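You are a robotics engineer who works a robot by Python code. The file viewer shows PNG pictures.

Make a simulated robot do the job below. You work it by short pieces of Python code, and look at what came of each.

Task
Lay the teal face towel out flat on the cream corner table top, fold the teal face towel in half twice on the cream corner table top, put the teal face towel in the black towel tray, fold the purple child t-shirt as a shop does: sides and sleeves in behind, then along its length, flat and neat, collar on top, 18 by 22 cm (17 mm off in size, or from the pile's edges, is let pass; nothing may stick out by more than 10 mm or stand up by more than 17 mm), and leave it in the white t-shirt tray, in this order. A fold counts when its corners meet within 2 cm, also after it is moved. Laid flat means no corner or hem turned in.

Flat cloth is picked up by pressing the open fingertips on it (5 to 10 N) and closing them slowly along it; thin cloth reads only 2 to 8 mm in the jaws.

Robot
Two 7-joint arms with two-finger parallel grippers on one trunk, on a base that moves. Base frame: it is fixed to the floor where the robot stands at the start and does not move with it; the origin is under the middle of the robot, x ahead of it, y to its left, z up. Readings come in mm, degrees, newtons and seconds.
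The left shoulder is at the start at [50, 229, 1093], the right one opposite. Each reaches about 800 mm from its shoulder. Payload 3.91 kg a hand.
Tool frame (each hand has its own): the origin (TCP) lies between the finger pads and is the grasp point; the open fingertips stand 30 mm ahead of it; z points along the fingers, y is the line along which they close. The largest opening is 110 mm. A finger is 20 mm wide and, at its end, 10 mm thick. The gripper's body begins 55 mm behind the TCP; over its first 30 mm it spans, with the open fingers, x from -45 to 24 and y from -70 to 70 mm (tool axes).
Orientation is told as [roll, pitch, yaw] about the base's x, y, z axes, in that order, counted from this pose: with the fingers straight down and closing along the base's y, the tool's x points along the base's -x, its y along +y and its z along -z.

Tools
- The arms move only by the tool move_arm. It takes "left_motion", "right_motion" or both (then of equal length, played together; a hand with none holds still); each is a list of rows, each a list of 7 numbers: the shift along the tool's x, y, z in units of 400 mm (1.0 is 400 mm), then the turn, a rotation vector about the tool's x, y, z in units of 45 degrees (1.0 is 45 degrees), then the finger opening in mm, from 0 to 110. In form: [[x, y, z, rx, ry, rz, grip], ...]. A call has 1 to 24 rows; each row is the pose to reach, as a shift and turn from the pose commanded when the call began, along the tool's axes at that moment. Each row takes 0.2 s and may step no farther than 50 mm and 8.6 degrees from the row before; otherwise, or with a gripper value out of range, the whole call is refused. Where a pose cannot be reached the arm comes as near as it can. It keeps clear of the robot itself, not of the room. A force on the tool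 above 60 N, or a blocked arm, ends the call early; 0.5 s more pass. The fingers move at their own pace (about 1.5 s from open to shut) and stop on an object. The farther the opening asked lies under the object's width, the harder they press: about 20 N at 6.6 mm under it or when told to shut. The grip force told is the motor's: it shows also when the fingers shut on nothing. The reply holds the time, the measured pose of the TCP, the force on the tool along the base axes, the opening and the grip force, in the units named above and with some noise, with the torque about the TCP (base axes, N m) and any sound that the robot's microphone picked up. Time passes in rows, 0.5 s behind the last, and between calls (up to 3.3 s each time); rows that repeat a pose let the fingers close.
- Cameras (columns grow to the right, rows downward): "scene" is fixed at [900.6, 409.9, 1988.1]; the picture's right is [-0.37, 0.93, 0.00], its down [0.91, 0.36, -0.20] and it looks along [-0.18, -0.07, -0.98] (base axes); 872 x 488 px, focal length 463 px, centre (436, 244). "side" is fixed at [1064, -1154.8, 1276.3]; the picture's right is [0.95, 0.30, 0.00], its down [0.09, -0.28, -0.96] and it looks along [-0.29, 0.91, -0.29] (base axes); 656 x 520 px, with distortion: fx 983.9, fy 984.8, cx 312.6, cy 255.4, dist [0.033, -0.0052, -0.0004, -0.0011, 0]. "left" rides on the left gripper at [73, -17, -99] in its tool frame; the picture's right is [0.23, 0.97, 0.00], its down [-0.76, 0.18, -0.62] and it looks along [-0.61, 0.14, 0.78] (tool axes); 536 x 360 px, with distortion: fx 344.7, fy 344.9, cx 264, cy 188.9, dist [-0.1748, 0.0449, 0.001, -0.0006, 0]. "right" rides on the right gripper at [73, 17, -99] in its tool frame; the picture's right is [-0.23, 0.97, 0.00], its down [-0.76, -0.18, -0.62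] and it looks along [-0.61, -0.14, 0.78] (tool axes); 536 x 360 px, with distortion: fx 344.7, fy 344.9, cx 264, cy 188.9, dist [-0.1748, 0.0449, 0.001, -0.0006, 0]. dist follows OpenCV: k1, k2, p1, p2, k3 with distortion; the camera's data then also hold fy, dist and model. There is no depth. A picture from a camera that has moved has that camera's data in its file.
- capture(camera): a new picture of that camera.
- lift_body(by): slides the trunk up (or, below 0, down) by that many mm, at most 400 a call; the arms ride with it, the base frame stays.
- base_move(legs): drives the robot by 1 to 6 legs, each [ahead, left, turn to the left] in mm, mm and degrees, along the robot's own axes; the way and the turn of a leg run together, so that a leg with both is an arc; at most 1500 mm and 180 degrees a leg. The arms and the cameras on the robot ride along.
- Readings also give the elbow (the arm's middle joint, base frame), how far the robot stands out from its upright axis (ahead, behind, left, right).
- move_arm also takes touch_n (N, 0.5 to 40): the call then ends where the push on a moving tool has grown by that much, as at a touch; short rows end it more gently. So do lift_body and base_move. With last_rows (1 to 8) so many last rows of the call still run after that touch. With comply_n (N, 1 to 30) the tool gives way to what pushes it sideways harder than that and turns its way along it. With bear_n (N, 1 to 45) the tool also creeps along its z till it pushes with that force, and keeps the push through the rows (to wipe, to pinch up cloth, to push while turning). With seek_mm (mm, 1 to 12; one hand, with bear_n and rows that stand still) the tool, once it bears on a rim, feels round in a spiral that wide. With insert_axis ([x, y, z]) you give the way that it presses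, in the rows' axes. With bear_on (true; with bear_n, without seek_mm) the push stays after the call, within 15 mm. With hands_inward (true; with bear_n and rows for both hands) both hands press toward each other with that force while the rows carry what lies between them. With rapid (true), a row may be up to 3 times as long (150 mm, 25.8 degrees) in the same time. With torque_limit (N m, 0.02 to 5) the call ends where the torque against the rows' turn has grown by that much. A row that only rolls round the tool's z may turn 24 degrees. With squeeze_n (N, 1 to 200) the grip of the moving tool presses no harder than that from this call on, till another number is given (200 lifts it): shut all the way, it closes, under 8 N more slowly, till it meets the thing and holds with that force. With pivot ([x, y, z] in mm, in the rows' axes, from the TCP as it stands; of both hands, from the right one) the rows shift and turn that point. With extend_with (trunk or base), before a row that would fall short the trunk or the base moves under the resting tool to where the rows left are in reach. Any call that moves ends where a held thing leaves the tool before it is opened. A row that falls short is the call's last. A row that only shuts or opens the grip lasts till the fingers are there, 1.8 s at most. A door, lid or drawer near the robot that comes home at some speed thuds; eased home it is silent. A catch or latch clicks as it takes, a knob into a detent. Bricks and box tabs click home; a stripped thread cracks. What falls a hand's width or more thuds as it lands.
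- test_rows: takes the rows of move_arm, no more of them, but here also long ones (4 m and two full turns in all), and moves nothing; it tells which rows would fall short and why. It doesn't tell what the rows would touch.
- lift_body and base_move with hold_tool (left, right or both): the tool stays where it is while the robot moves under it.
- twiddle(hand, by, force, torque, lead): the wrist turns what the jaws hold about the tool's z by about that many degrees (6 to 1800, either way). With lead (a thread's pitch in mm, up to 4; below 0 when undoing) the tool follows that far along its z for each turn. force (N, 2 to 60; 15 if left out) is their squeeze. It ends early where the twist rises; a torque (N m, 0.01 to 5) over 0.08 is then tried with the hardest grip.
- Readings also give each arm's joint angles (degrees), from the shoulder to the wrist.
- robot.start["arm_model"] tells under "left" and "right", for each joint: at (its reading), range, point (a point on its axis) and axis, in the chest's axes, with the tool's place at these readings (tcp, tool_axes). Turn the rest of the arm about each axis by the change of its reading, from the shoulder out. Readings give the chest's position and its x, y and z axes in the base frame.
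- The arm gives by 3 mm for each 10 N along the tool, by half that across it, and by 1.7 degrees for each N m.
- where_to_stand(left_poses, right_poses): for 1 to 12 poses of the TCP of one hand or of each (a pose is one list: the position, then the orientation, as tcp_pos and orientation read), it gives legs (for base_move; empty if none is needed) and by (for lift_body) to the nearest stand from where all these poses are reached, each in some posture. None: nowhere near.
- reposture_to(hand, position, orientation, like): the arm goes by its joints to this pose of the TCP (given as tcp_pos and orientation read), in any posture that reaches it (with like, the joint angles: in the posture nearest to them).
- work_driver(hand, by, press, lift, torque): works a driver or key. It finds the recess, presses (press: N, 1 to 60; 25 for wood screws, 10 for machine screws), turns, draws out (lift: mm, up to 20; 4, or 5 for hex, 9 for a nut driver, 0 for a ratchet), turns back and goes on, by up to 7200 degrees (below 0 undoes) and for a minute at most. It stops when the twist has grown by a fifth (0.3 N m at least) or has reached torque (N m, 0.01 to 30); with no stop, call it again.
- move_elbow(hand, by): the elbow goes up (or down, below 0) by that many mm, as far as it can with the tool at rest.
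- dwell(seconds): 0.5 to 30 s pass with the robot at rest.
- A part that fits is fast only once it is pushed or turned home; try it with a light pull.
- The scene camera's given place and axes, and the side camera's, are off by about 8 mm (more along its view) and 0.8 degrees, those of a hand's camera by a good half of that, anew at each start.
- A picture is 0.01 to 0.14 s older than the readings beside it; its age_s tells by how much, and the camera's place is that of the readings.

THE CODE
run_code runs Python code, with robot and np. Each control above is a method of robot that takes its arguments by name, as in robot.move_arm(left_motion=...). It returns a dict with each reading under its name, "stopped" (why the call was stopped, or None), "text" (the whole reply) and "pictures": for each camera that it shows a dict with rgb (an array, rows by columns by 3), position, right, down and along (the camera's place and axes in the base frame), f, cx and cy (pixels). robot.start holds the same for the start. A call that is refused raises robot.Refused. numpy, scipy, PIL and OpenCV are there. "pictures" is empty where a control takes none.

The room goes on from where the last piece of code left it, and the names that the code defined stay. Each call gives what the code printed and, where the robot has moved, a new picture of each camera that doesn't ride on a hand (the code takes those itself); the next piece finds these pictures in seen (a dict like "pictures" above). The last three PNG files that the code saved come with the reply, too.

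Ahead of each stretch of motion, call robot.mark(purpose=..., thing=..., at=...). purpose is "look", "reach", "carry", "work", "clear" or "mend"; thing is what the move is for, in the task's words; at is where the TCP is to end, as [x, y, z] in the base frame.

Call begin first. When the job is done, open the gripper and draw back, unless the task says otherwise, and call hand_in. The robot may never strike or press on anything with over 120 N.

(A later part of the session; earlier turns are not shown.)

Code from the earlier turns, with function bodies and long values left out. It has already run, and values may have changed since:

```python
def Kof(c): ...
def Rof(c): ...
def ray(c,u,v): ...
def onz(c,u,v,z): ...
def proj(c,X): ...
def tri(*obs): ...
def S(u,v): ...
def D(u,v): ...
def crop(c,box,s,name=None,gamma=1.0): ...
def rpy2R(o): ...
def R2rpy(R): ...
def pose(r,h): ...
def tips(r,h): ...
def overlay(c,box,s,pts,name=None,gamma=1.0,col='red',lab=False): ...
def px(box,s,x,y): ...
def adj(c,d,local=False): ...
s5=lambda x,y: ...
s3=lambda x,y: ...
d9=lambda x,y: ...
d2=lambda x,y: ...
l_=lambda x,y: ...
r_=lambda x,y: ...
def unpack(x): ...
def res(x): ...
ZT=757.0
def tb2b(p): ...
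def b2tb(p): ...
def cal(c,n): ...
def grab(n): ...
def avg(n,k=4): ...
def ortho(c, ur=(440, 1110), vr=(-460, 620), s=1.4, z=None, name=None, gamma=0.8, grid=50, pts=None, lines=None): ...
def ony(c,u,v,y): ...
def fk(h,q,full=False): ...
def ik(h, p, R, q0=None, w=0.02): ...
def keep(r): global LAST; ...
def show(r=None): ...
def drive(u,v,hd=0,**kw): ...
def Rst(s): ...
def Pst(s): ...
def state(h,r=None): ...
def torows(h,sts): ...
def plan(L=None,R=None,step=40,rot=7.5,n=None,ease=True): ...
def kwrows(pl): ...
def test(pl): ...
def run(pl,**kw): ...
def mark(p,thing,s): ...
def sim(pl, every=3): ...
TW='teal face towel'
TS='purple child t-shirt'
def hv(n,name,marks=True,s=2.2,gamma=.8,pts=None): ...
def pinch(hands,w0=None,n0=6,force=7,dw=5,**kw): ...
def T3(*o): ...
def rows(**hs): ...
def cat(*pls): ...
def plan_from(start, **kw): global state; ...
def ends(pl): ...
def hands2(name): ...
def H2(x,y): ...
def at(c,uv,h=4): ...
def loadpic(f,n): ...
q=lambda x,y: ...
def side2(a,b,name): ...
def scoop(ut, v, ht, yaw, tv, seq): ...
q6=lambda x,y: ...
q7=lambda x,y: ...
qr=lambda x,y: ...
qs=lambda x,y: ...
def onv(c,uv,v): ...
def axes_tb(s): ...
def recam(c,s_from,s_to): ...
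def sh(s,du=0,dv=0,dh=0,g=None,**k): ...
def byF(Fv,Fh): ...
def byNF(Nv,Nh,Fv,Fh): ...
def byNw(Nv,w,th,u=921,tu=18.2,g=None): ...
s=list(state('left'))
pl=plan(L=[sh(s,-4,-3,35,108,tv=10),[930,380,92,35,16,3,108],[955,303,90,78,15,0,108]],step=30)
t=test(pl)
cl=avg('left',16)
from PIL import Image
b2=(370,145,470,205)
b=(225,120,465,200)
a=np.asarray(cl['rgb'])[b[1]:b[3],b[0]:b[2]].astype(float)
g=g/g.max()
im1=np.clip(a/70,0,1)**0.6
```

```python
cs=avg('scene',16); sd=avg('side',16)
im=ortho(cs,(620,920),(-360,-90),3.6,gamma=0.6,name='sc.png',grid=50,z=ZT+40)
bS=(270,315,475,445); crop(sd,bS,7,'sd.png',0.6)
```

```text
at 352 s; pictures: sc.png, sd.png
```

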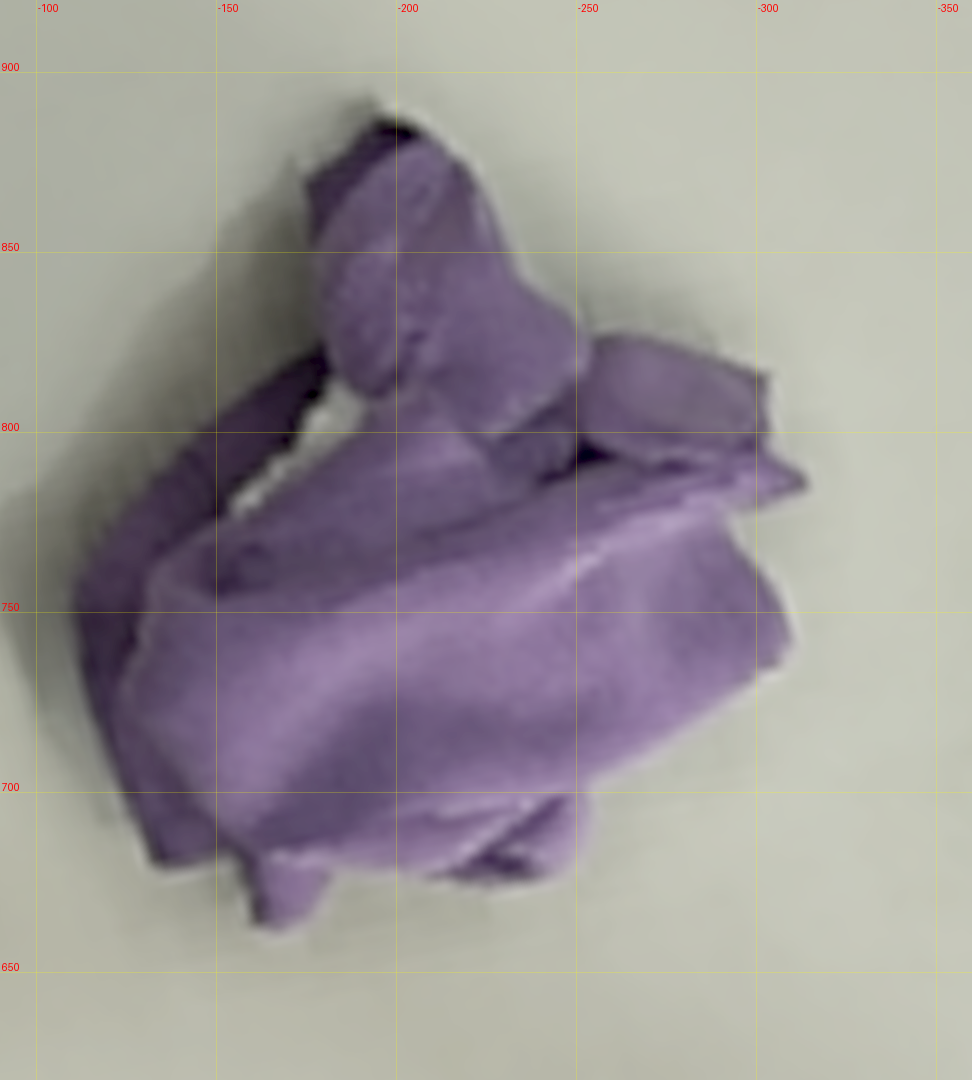

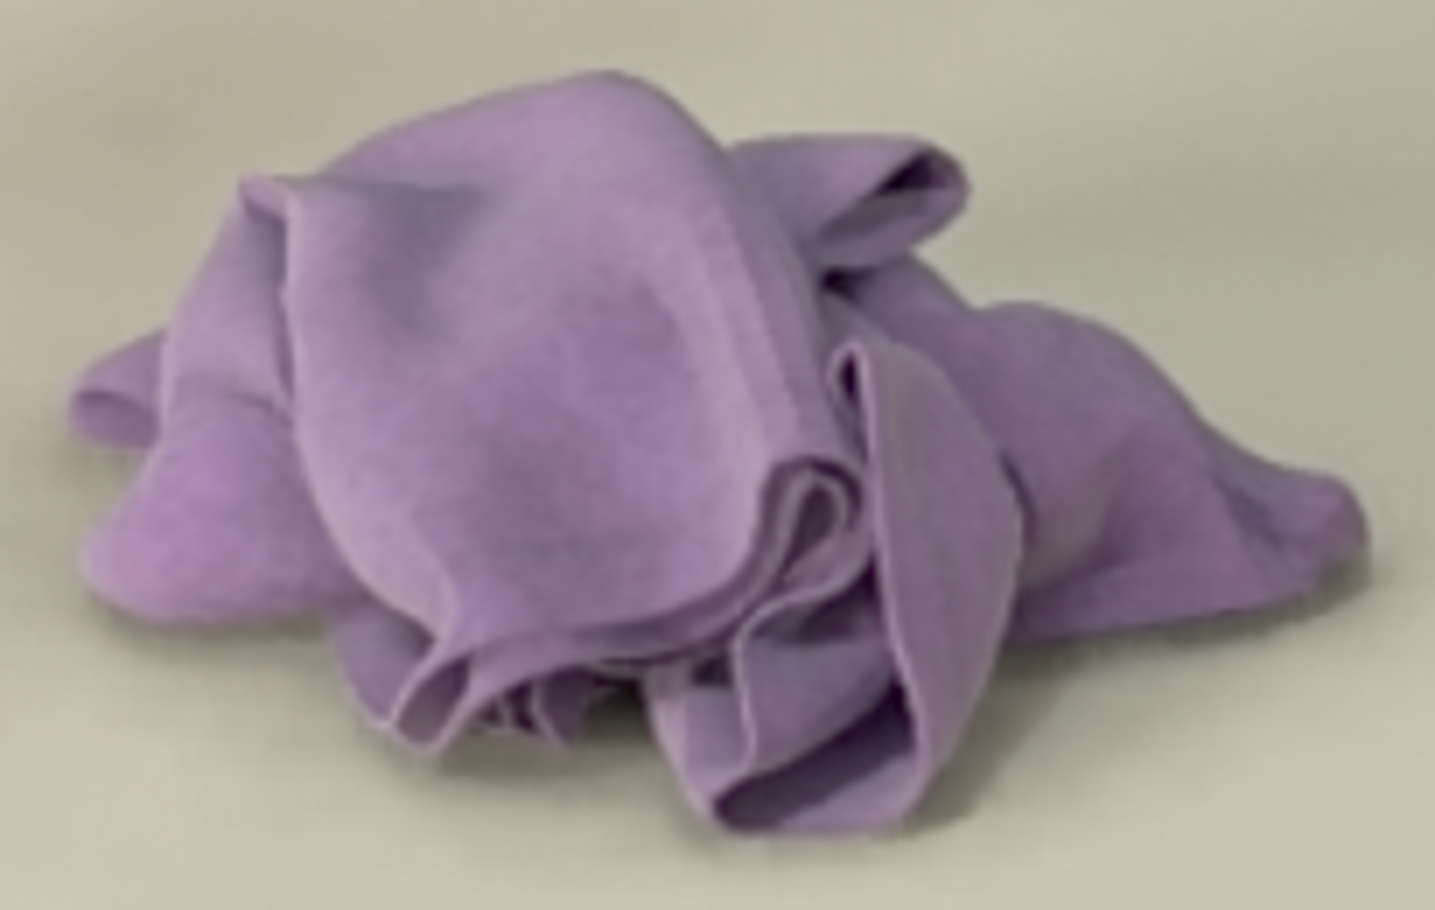

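```python
Lh=[750,-75,190,-80,0,-8,100]; Rh=[850,-290,180,-215,12,0,100]
pl=plan(L=[[880,200,170,35,10,-3,104],Lh],R=[[700,-250,190,-180,4,2,70],Rh],step=40,rot=8)
t=test(pl); print(len(pl['left']),t['text'][:300])
if 'every row' in t['text']:
    mark('reach',TS,Rh)
    run(pl); show()
    cl=avg('left',4); cr=avg('right',4)
    crop(cl,(0,0,536,330),2.7,'cl.png',0.6); crop(cr,(0,0,536,330),2.7,'cr.png',0.6)
```

```text
21 rows; every row is in reach
21 every row is in reach
t 356.2 stop: None base [271.1, 41.8, 10.4] chest [ 272.1    -7.68 1092.1 ]
  left tip [749.65 -74.35 189.97] rpy [ -1.4   -7.6  -80.08] w 99.5 gf 0.0 F [-0.81  0.04 -0.3 ] elb [ 629.  230. 1137.] q [ 98.   5. -88.  75. 100. -88. -10.]
  right tip [ 850.11 -289.17  180.76] rpy [ -6.7   10.   144.72] w 100.2 gf 0.0 F [-0.44  0.38  0.4 ] elb [ 558. -438. 1069.] q [  82.   44.  -67.   81. -106.   97.   68.]
at 356 s; pictures: scene, side, cl.png, cr.png
```

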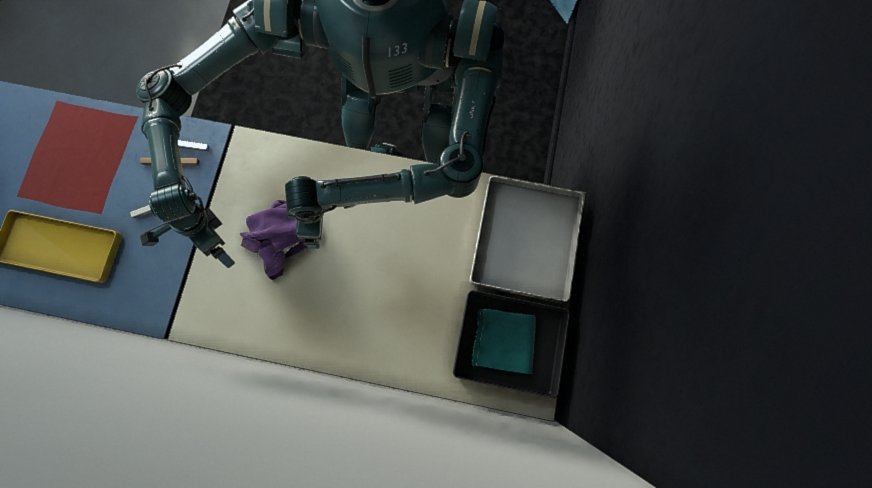

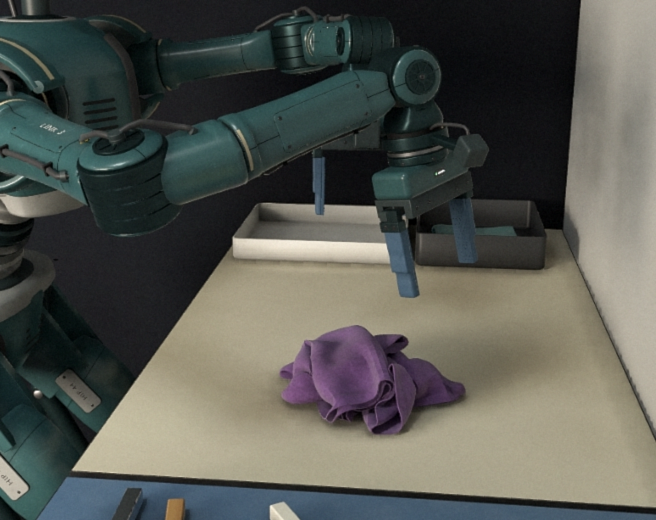

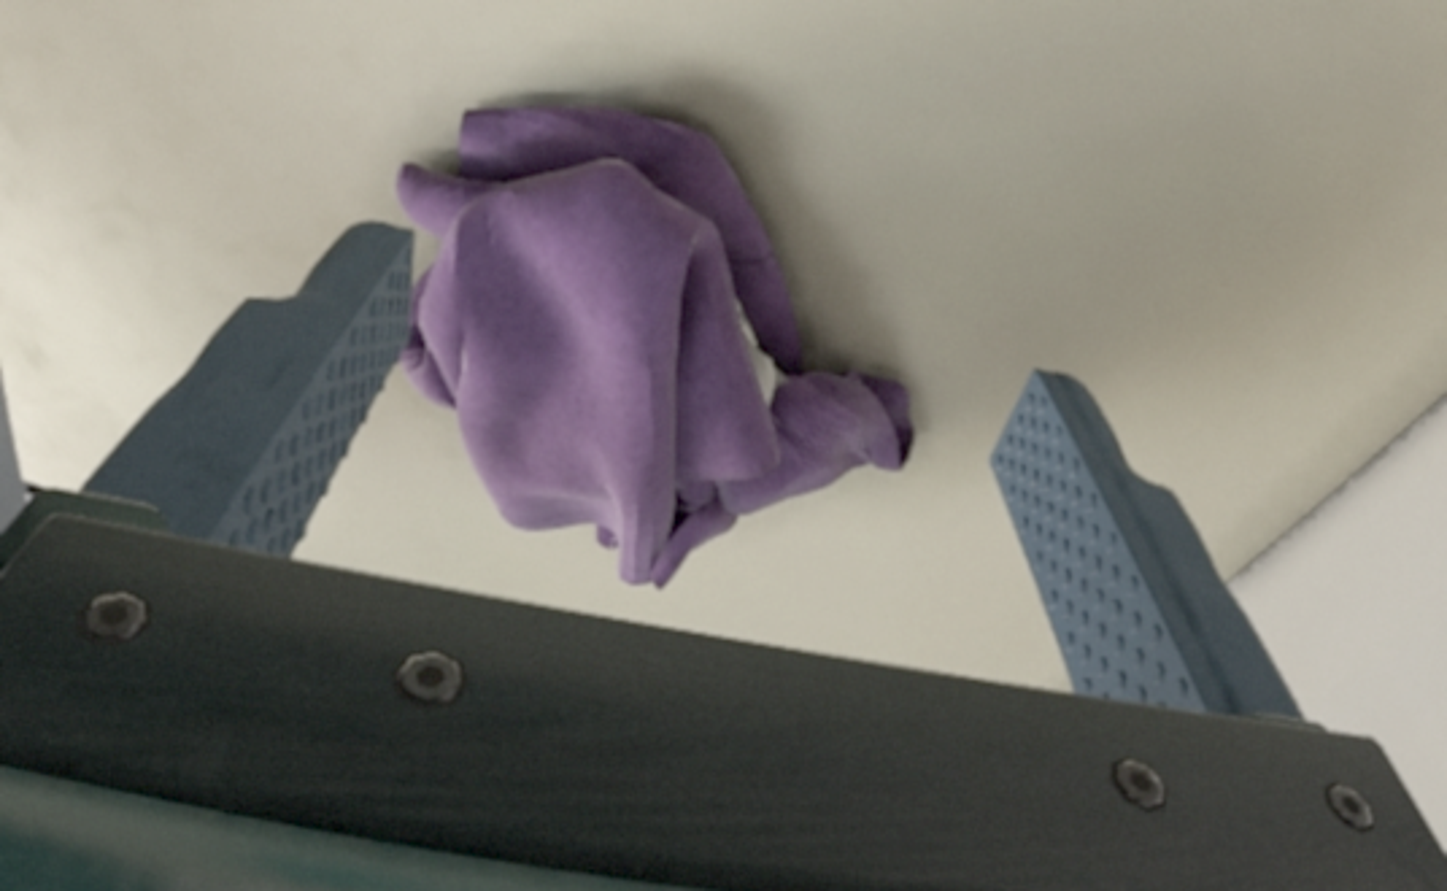

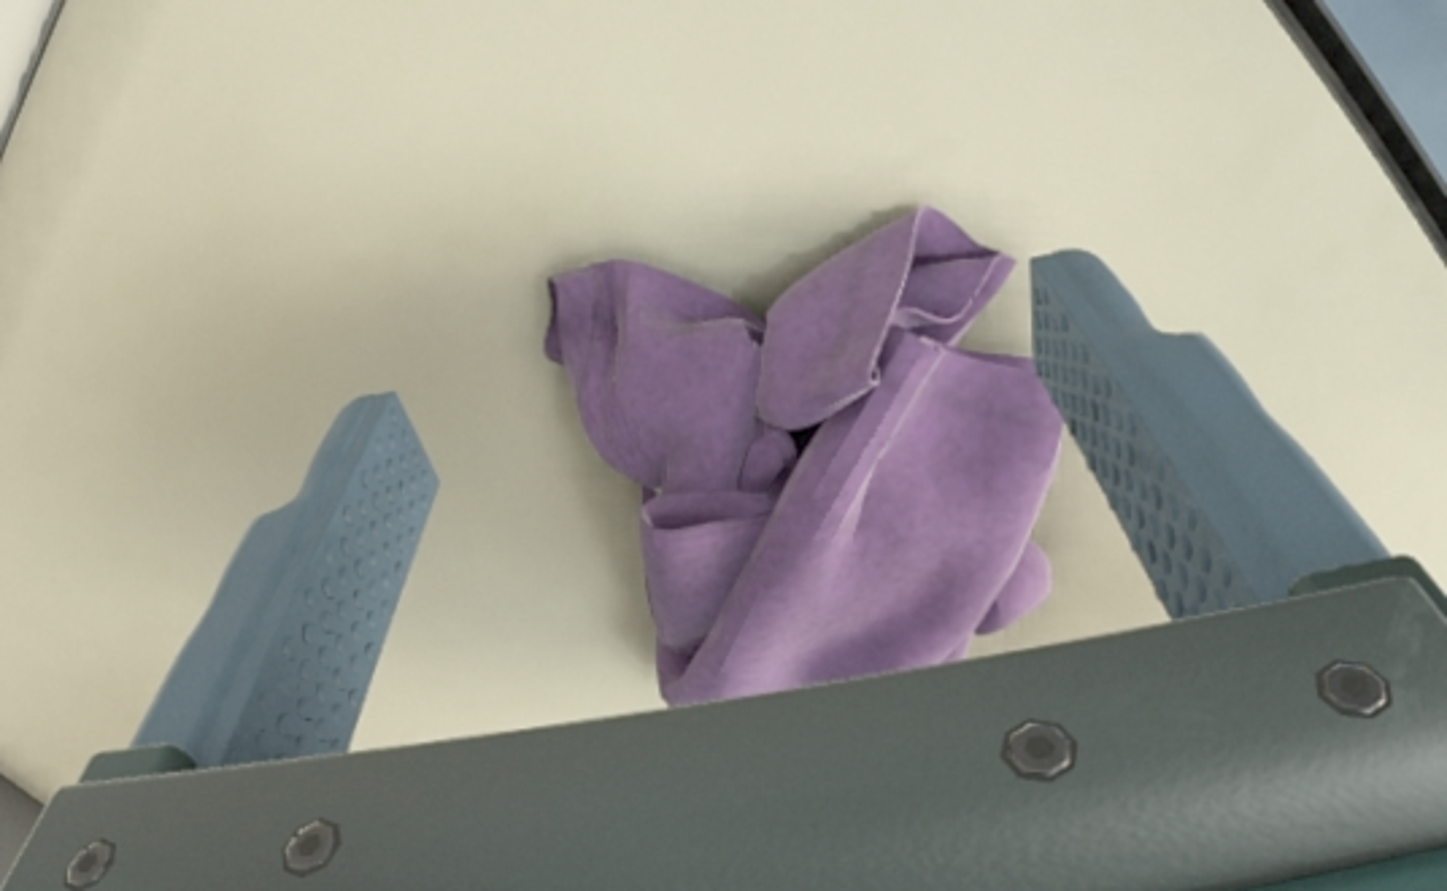

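```python
cl=avg('left',16); cr=avg('right',16); sd=avg('side',24)
from scipy.ndimage import gaussian_filter
def enh(c,b,s,name,k=1.2,sig=6):
    a=np.asarray(c['rgb'])[b[1]:b[3],b[0]:b[2]].astype(float)
    l=a.mean(2); m=gaussian_filter(l,sig)
    o=a*(((l+4)/(m+4))**k*(110/(m+10))**0.55)[...,None]*1.35
    Image.fromarray(np.clip(o,0,255).astype(np.uint8)).resize((int(o.shape[1]*s),int(o.shape[0]*s)),Image.BICUBIC).save(name)
bR=(190,65,410,270); enh(cr,bR,5.5,'cr.png')
bL=(135,25,350,230); enh(cl,bL,5.5,'cl.png')
bS=(270,315,475,445); enh(sd,bS,7,'sd.png')
```

```text
at 356 s; pictures: cr.png, cl.png, sd.png
```

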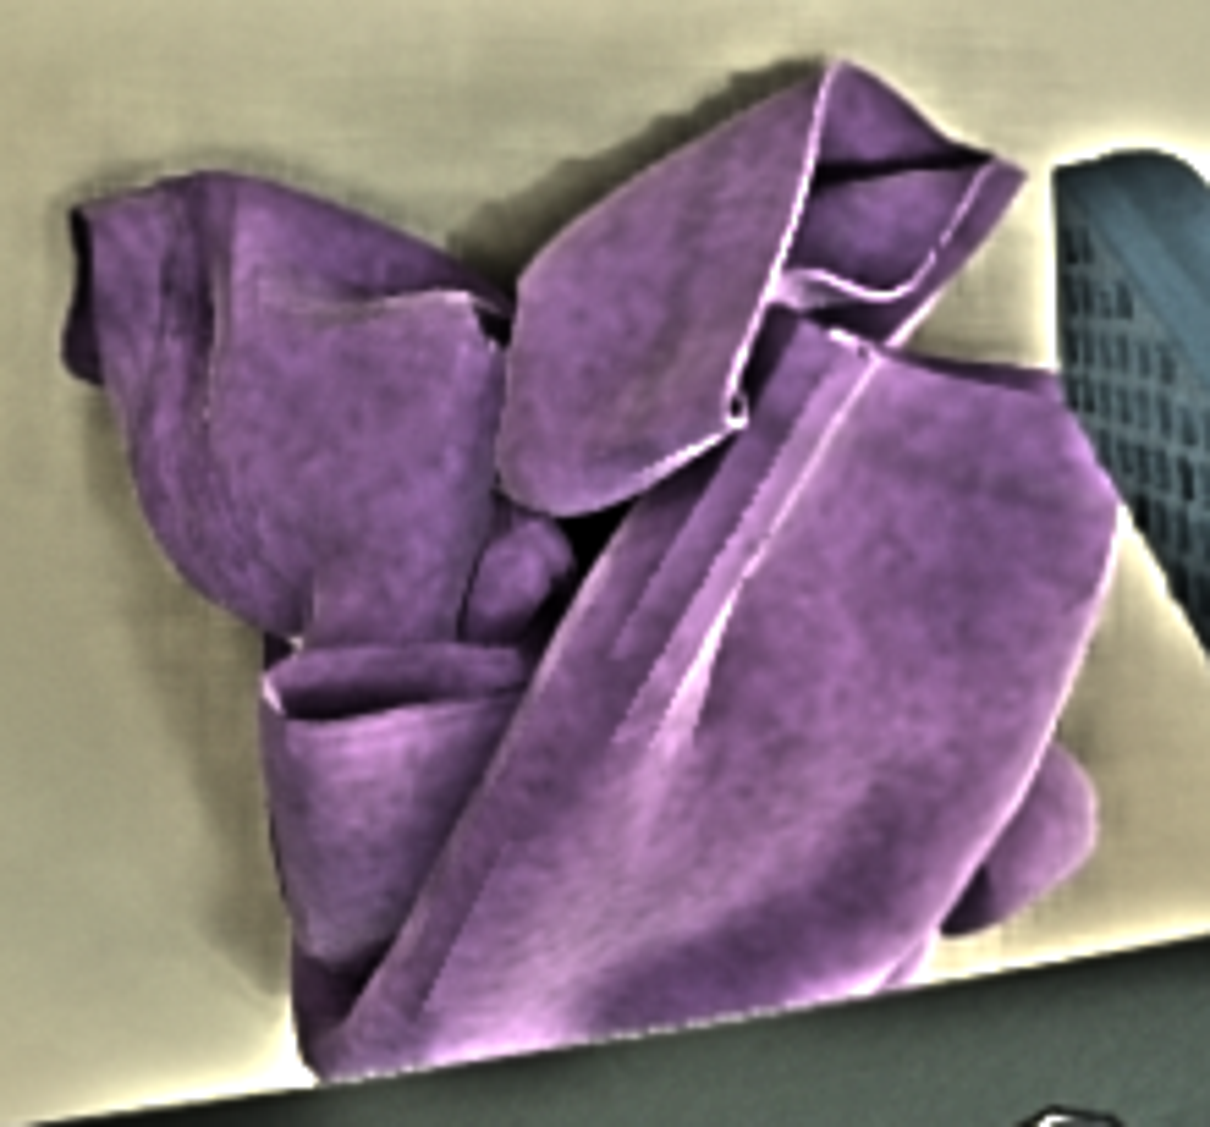

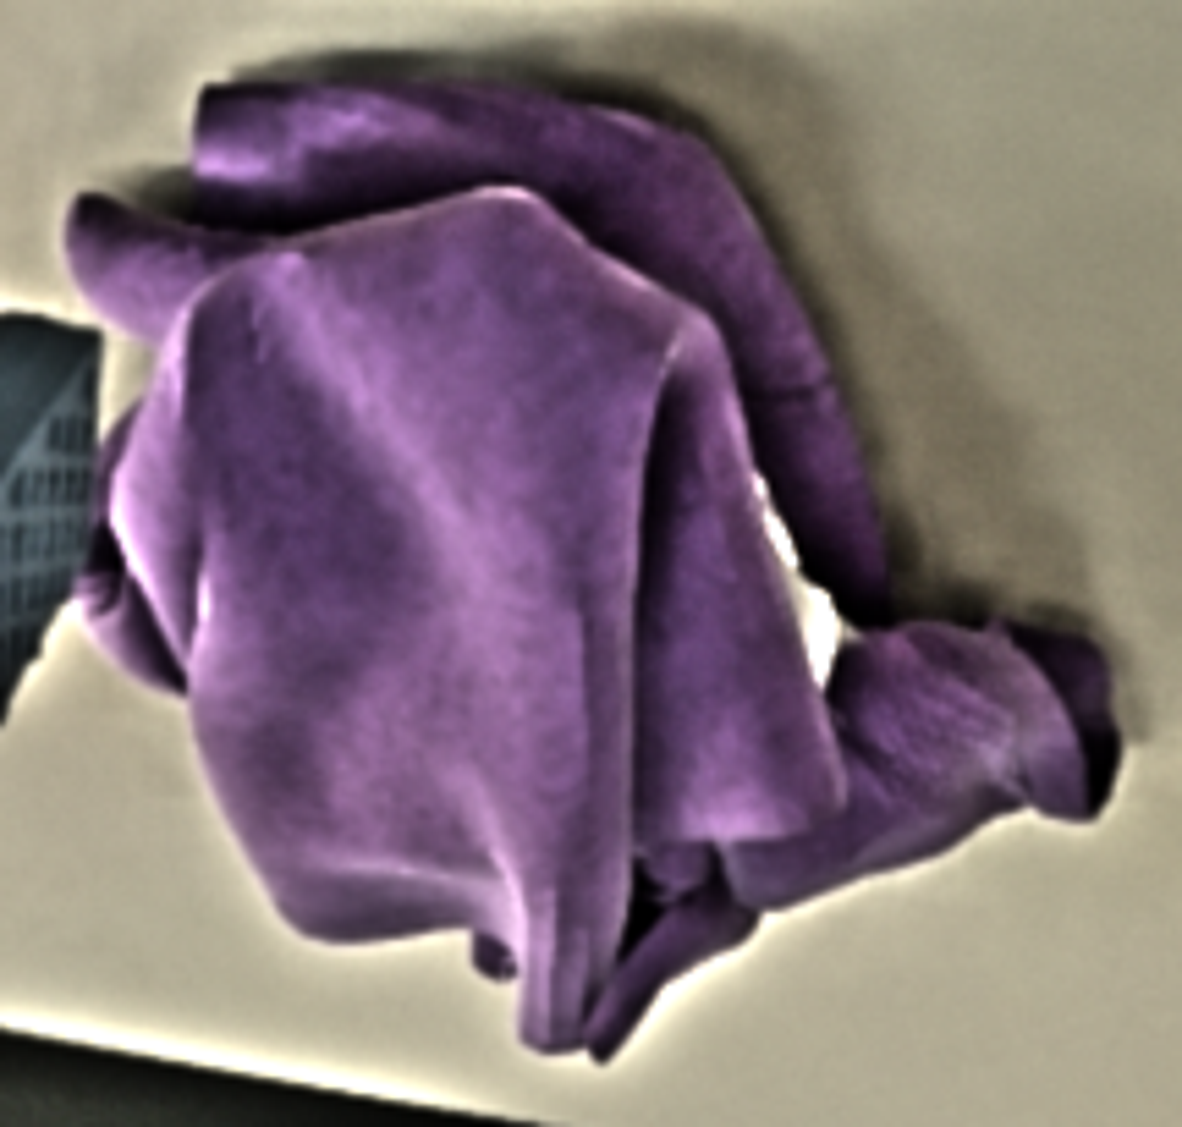

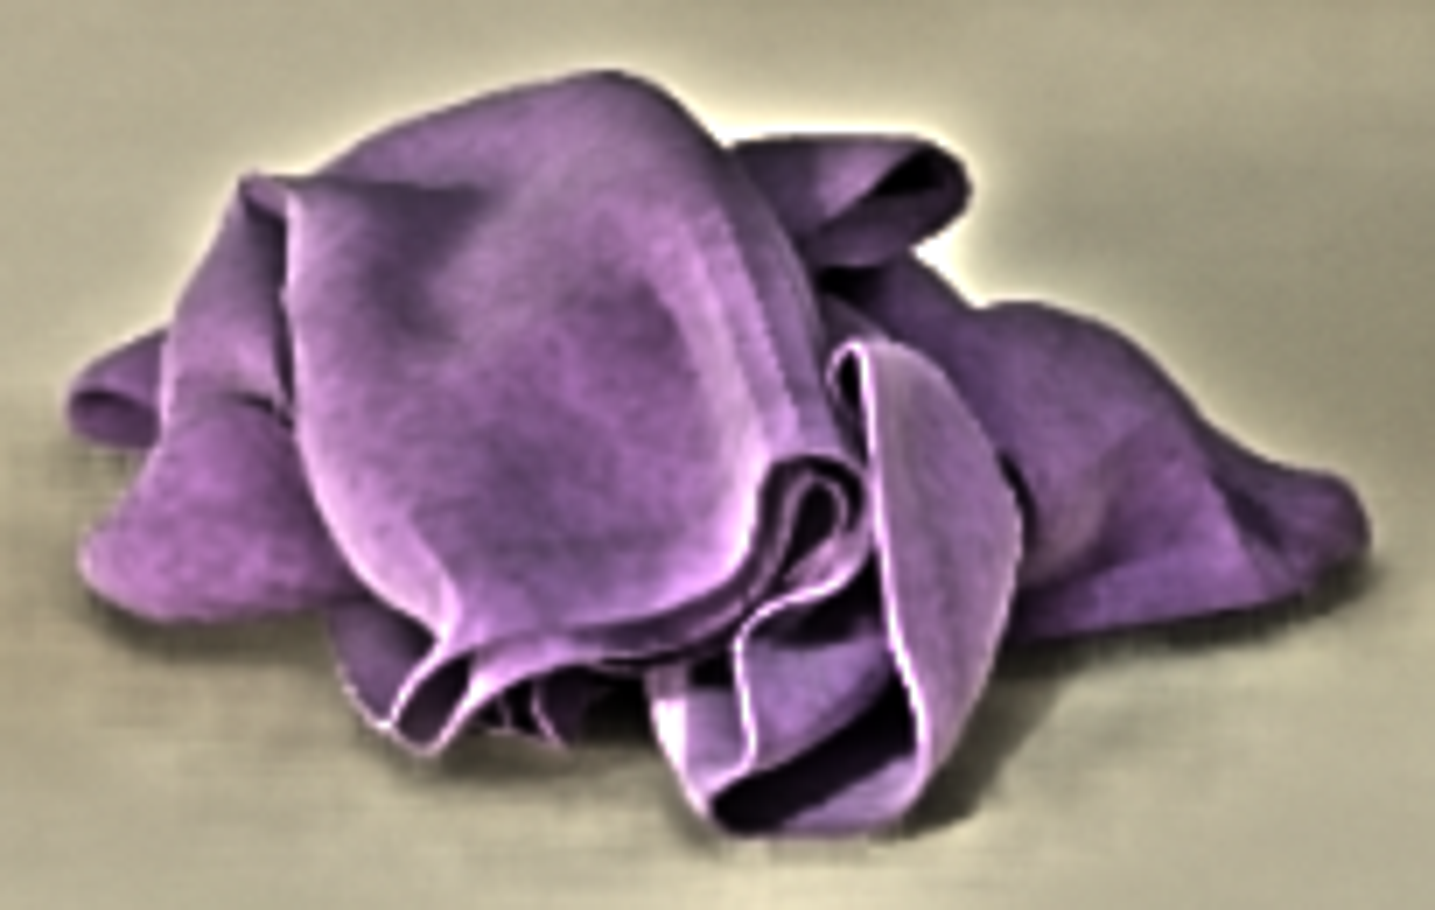

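```python
R_=lambda x,y:(cr,*px(bR,5.5,x,y)); L_=lambda x,y:(cl,*px(bL,5.5,x,y)); S_=lambda x,y:(sd,*px(bS,7,x,y))
print('cuff end',T3(R_(268,690),L_(843,800),S_(968,185)))
print('cuff top',T3(R_(285,715),S_(925,145)),T3(R_(285,715),L_(830,828)))
print('cuff upper mid',T3(R_(480,697),L_(690,838)),T3(R_(480,697),S_(850,205)))
print('cuff lower mid',T3(R_(400,648),S_(915,250)))
print('hem loop top',T3(R_(850,335),L_(560,1050),S_(810,455)))
print('B loop',T3(R_(735,420),L_(600,1058),S_(850,343)))
print('floor corner',T3(R_(835,62),S_(915,815)),T3(R_(1022,175),S_(718,820)))
print('apex',T3(L_(510,187),S_(600,72)))
print('near shoulder',T3(L_(205,600),S_(250,180)))
cs=avg('scene',8)
box=(235,195,300,260); crop(cs,box,16,'sc.png',0.6)
for v in (-320,-305,-290,-275):
    print(v,[np.round(onv(sd,px(bS,7,*p),v)).tolist() for p in [(430,752),(395,730),(440,645),(470,680)]])
for p in [(430,752),(440,645)]:
    print([np.round((np.array(proj(cs,tb2b(np.array(onv(sd,px(bS,7,*p),v))+[0,0,ZT]))).ravel()[:2]-box[:2])*16).tolist() for v in (-320,-305,-290,-275)])
    print([np.round((np.array(proj(cr,tb2b(np.array(onv(sd,px(bS,7,*p),v))+[0,0,ZT]))).ravel()[:2]-bR[:2])*5.5).tolist() for v in (-320,-305,-290,-275)])
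```

```text
cuff end (array([ 814.7 , -193.03,   65.13]), [2.3, 1.3, 2.5])
cuff top (array([ 809.15, -191.73,   69.51]), [0.5, 0.5]) (array([ 811.23, -194.27,   73.82]), [0.5, 0.5])
cuff upper mid (array([ 791.94, -214.48,   66.32]), [1.6, 1.6]) (array([ 794.31, -217.33,   69.29]), [2.8, 2.8])
cuff lower mid (array([ 805.23, -208.44,   57.72]), [2.8, 2.8])
hem loop top (array([ 794.05, -292.03,   55.89]), [1.5, 1.2, 1.0])
B loop (array([ 799.06, -275.19,   68.63]), [1.3, 0.7, 1.2])
floor corner (array([ 812.75, -310.32,    1.01]), [0.4, 0.4]) (array([ 780.23, -320.38,    3.88]), [1.9, 1.9])
apex (array([ 734.99, -116.81,   51.75]), [10.6, 10.6])
near shoulder (array([ 695.82, -203.48,   61.8 ]), [4.7, 4.7])
-320 [[736.0, -320.0, 12.0], [730.0, -320.0, 16.0], [737.0, -320.0, 31.0], [742.0, -320.0, 25.0]]
-305 [[734.0, -305.0, 5.0], [728.0, -305.0, 8.0], [736.0, -305.0, 24.0], [740.0, -305.0, 18.0]]
-290 [[732.0, -290.0, -3.0], [726.0, -290.0, 1.0], [734.0, -290.0, 17.0], [739.0, -290.0, 11.0]]
-275 [[731.0, -275.0, -10.0], [725.0, -275.0, -7.0], [732.0, -275.0, 9.0], [737.0, -275.0, 3.0]]
[[190.0, 363.0], [294.0, 382.0], [397.0, 401.0], [499.0, 420.0]]
[[1190.0, 373.0], [1116.0, 419.0], [1047.0, 463.0], [982.0, 503.0]]
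[[143.0, 342.0], [248.0, 362.0], [352.0, 381.0], [455.0, 400.0]]
[[1210.0, 409.0], [1131.0, 457.0], [1058.0, 502.0], [989.0, 544.0]]
at 356 s; pictures: sc.png
```

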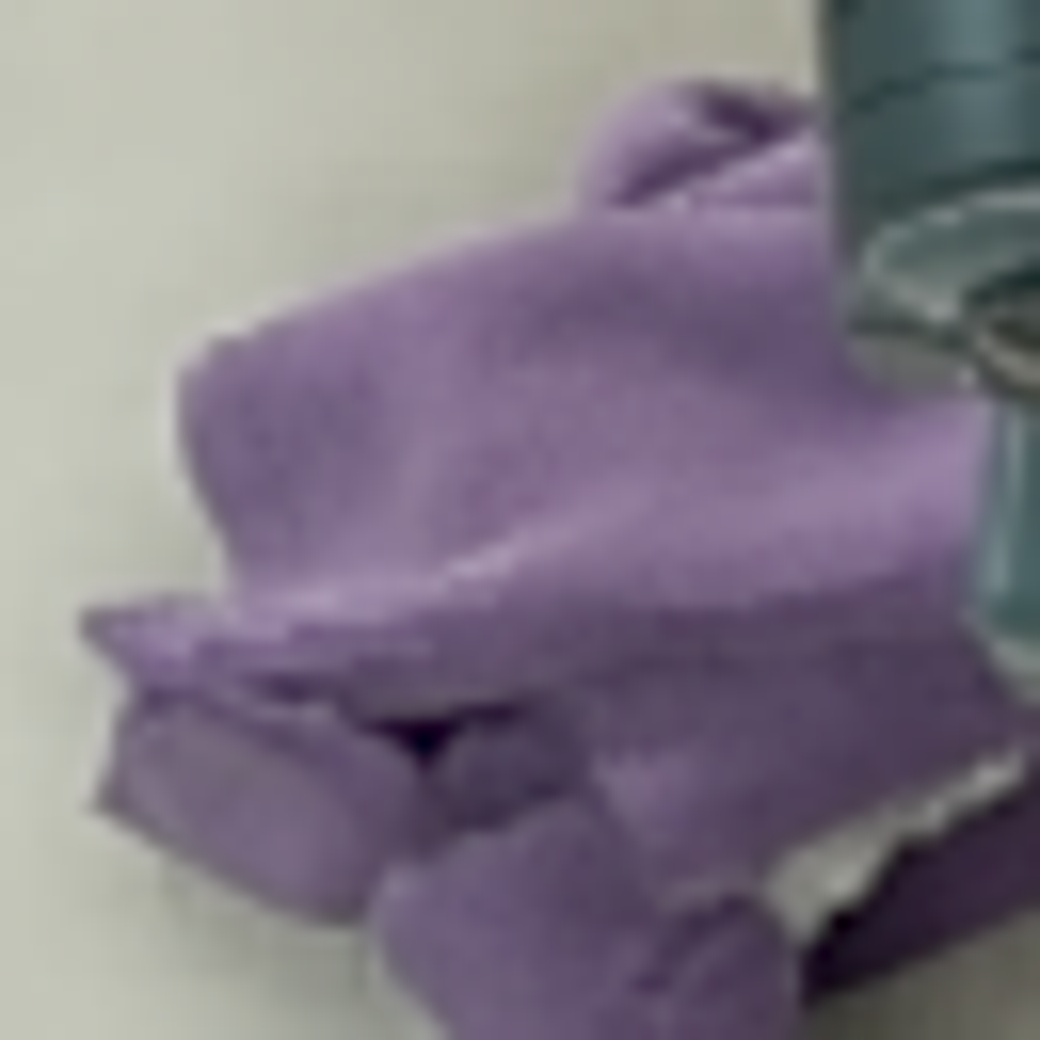

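```python
for yw in (-115,-65): print(yw,axes_tb([0,0,0,yw,0,45,0]).round(2).T)
Ra=[735,-345,52,-105,0,45,30]; La=[740,40,210,-88,0,-35,80]
pl=plan(R=[[790,-340,130,-160,6,22,60],Ra],L=[[745,-20,200,-84,0,-22,90],La],step=35)
t=test(pl); print(t['text'][:300]); sim({'right':pl['right']},4)
```

```text
-115 [[ 0.42  0.64  0.64]
 [ 0.91 -0.3  -0.3 ]
 [-0.    0.71 -0.71]]
-65 [[-0.42  0.64  0.64]
 [ 0.91  0.3   0.3 ]
 [-0.    0.71 -0.71]]
17 rows; every row is in reach
every row is in reach
right 0 [ 846. -294.  178. -211.   12.    1.   97.] q [  82.   45.  -66.   82. -104.   96.   64.] err 0 0 elb [ 552. -444. 1067.]
right 4 [ 815. -326.  155. -184.    9.   12.   76.] q [ 76.  55. -63.  84. -93.  91.  30.] err 0 0 elb [ 511. -480. 1053.]
right 8 [ 786. -341.  126. -156.    6.   24.   58.] q [ 67.  62. -59.  83. -81.  86.  -5.] err 0 0 elb [ 477. -501. 1039.]
right 12 [ 758. -344.   90. -129.    3.   35.   42.] q [ 57.  65. -55.  81. -70.  83. -41.] err 0 0 elb [ 451. -511. 1022.]
right 16 [ 735. -345.   52. -105.   -0.   45.   30.] q [ 47.  65. -52.  76. -60.  82. -75.] err 0 0 elb [ 437. -511. 1002.]
at 356 s; pictures: scene, side
```

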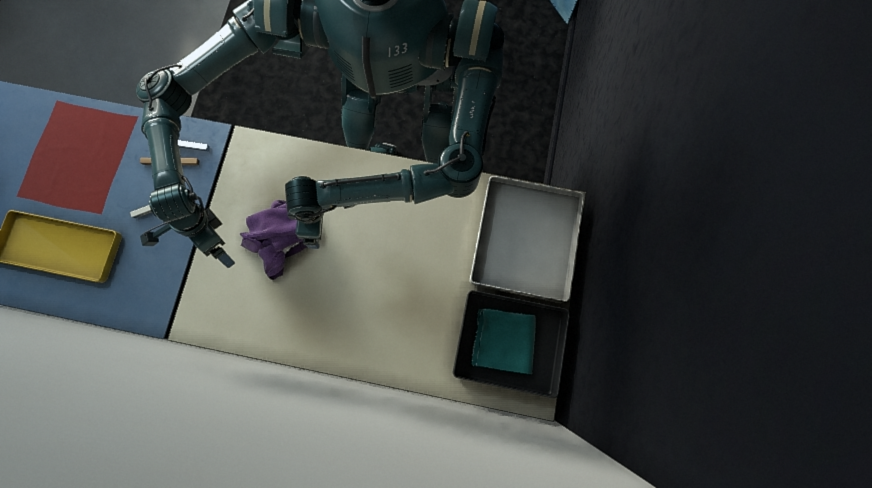

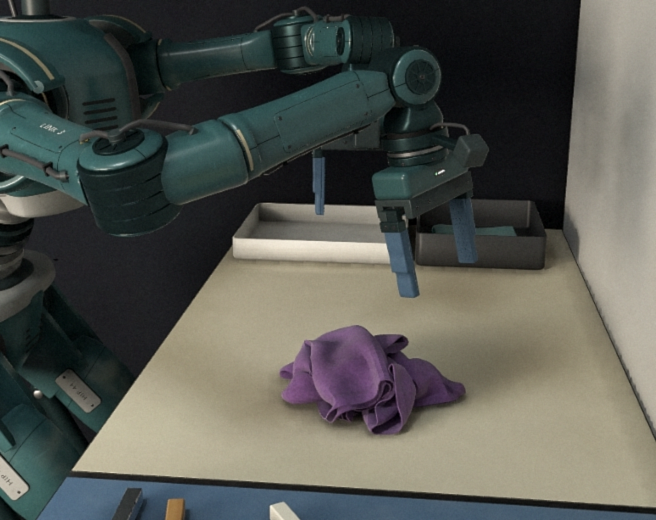

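```python
mark('reach',TS,[735,-302,16,-105,0,45,30])
run(pl); show()
cr0=cr
cr=avg('right',8); bR2=(140,40,420,280); enh(cr,bR2,4.5,'cr.png',k=0.7)
sd=avg('side',8); enh(sd,bS,7,'sd.png',k=0.5)
```

```text
t 360.3 stop: None base [271.2, 41.8, 10.4] chest [ 272.43   -7.54 1092.7 ]
  left tip [739.93  40.29 208.79] rpy [ -1.3  -35.2  -87.48] w 81.5 gf 0.0 F [-0.43 -0.13 -0.4 ] elb [ 571.  408. 1080.] q [ 86.  40. -75. 100. 107. -72. -30.]
  right tip [ 735.48 -344.58   51.43] rpy [ -14.5    43.2  -110.58] w 28.9 gf 0.0 F [1.05 0.72 1.1 ] elb [ 439. -511. 1006.] q [ 48.  65. -55.  76. -59.  81. -76.]
at 360 s; pictures: scene, side, cr.png, sd.png
```

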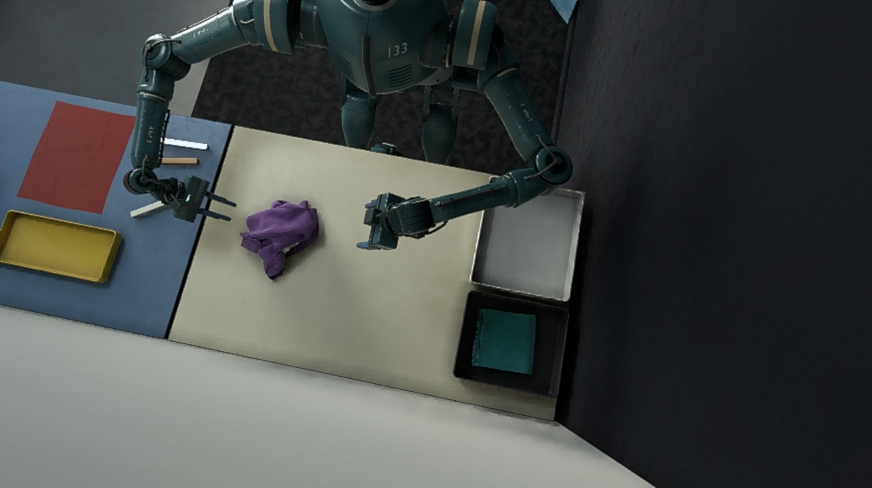

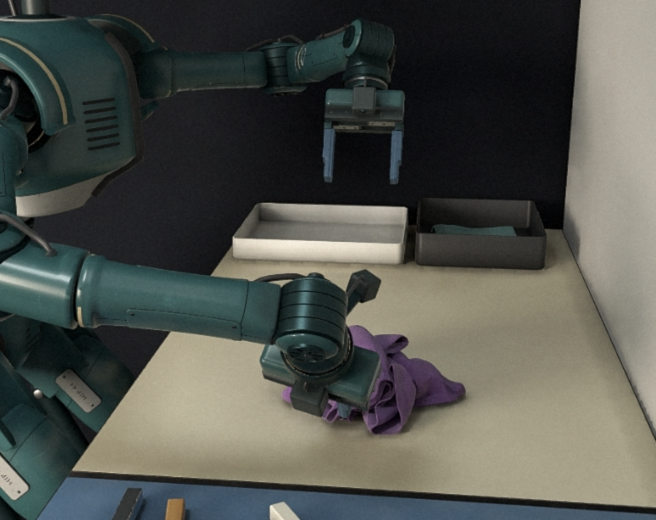

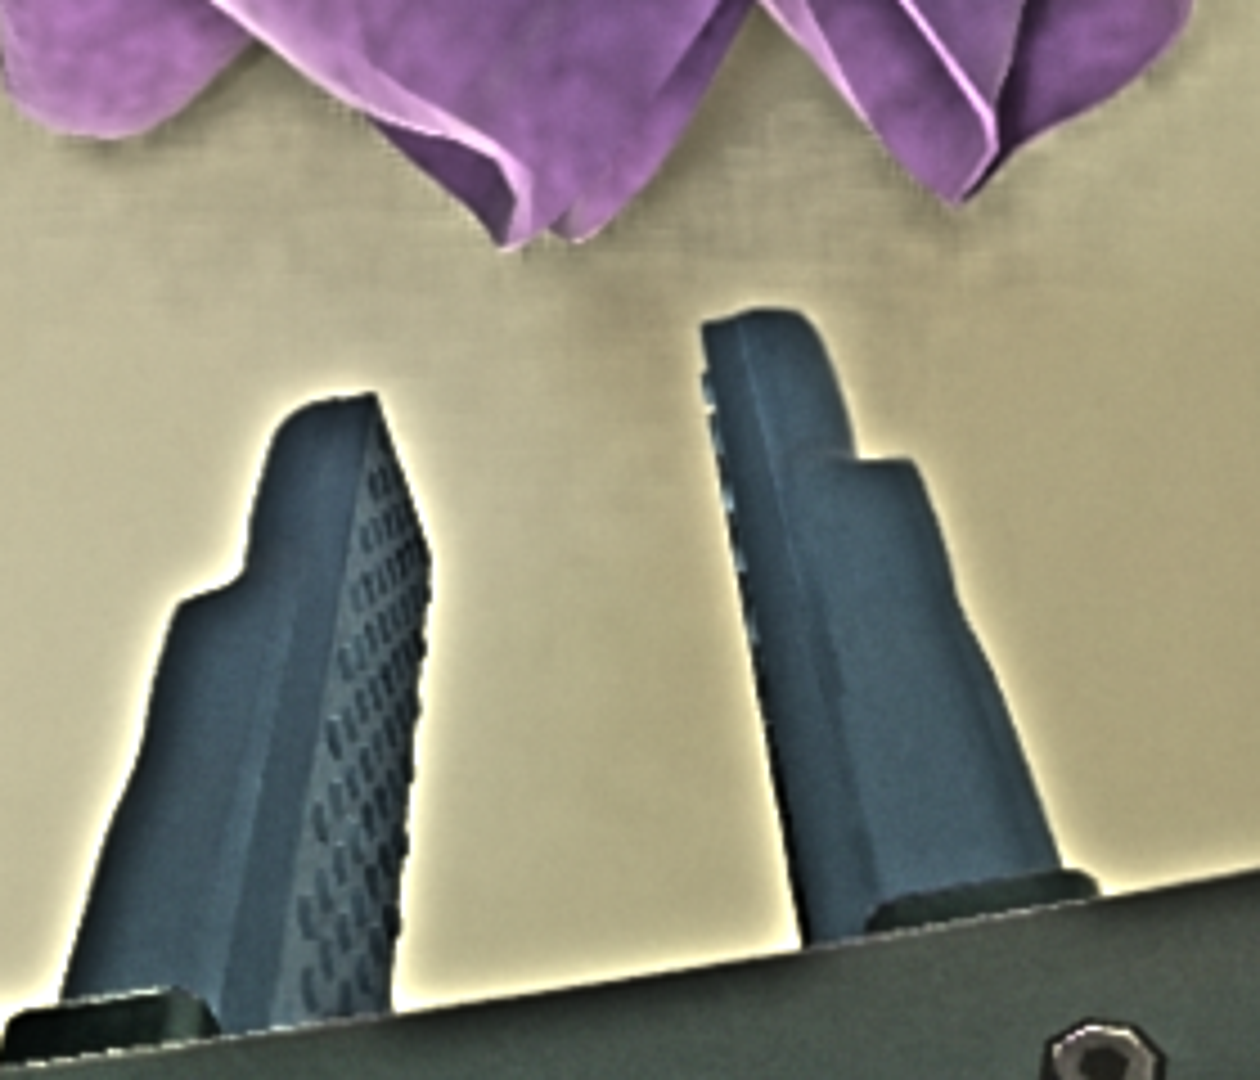

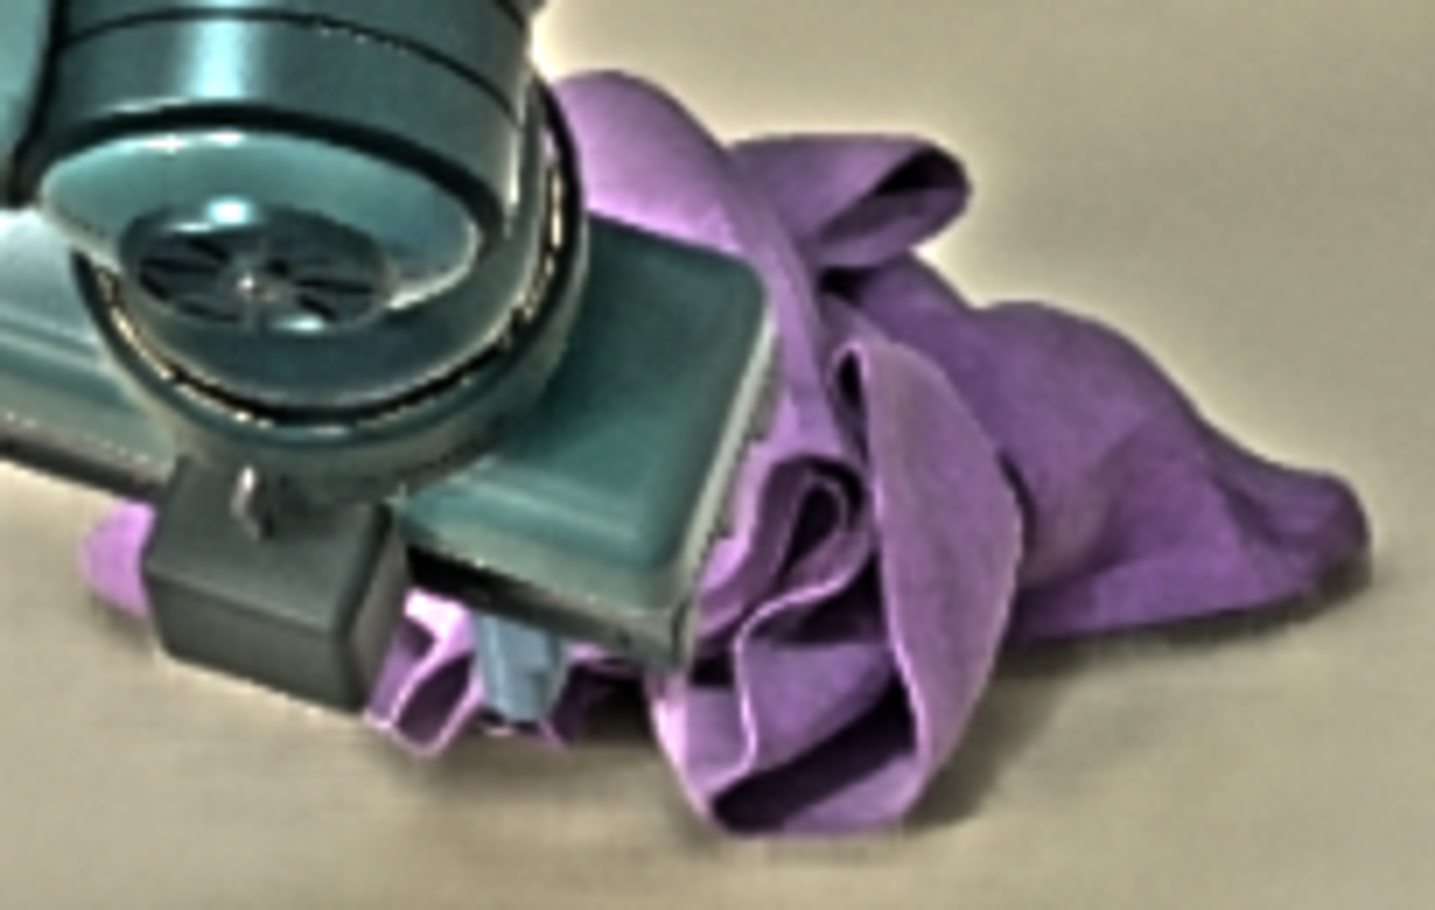

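```python
R2=lambda x,y:(cr,*px(bR2,4.5,x,y))
s=state('right'); A=axes_tb(s)
for nm,a,b in [('tip1',(505,248),(388,728)),('tip2',(578,240),(430,752)),('junction',(505,160),(440,645)),('seam',(372,122),(330,625)),('lower',(640,180),(475,690))]:
    X=T3(R2(*a),S_(*b)); print(nm,X,(A.T@(X[0]-s[:3])).round(1))
```

```text
tip1 (array([ 726.38, -303.5 ,    8.03]), [0.5, 0.5]) [-4.  -8.3 59.7]
tip2 (array([ 734.2 , -305.53,    4.98]), [0.2, 0.2]) [-5.5  0.2 60.4]
junction (array([ 733.99, -299.85,   21.69]), [1.0, 1.0]) [ 9.8 -4.1 52.7]
seam (array([ 715.89, -282.28,   15.17]), [1.2, 1.2]) [ 12.7 -23.5  69.7]
lower (array([ 743.9 , -307.82,   17.46]), [2.4, 2.4]) [ 4.   7.7 50. ]
at 360 s; pictures: none, as the robot has not moved
```

```python
s1=[730,-294,14,-97,0,45,26]; s2=sh(s1,0,0,0,0)
pl=cat(plan(R=[[731,-318,30,-100,0,45,26],s1],step=18),rows(right=[s2]*4))
run(pl); show()
cr=avg('right',2); enh(cr,bR2,4.5,'cr.png',k=0.4)
```

```text
t 362.9 stop: None base [271.1, 41.8, 10.4] chest [ 272.23   -7.5  1092.7 ]
  left tip [739.92  40.19 209.09] rpy [ -1.3  -35.2  -87.48] w 81.5 gf 0.0 F [-0.45 -0.22 -0.4 ] elb [ 571.  408. 1080.] q [ 86.  40. -75. 100. 107. -72. -30.]
  right tip [ 730.17 -293.69   13.94] rpy [  -7.1    44.7  -100.18] w 2.7 gf 20.5 F [1.25 0.18 1.4 ] elb [ 440. -504.  987.] q [ 44.  62. -56.  81. -62.  72. -80.]
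at 363 s; pictures: scene, side, cr.png
```

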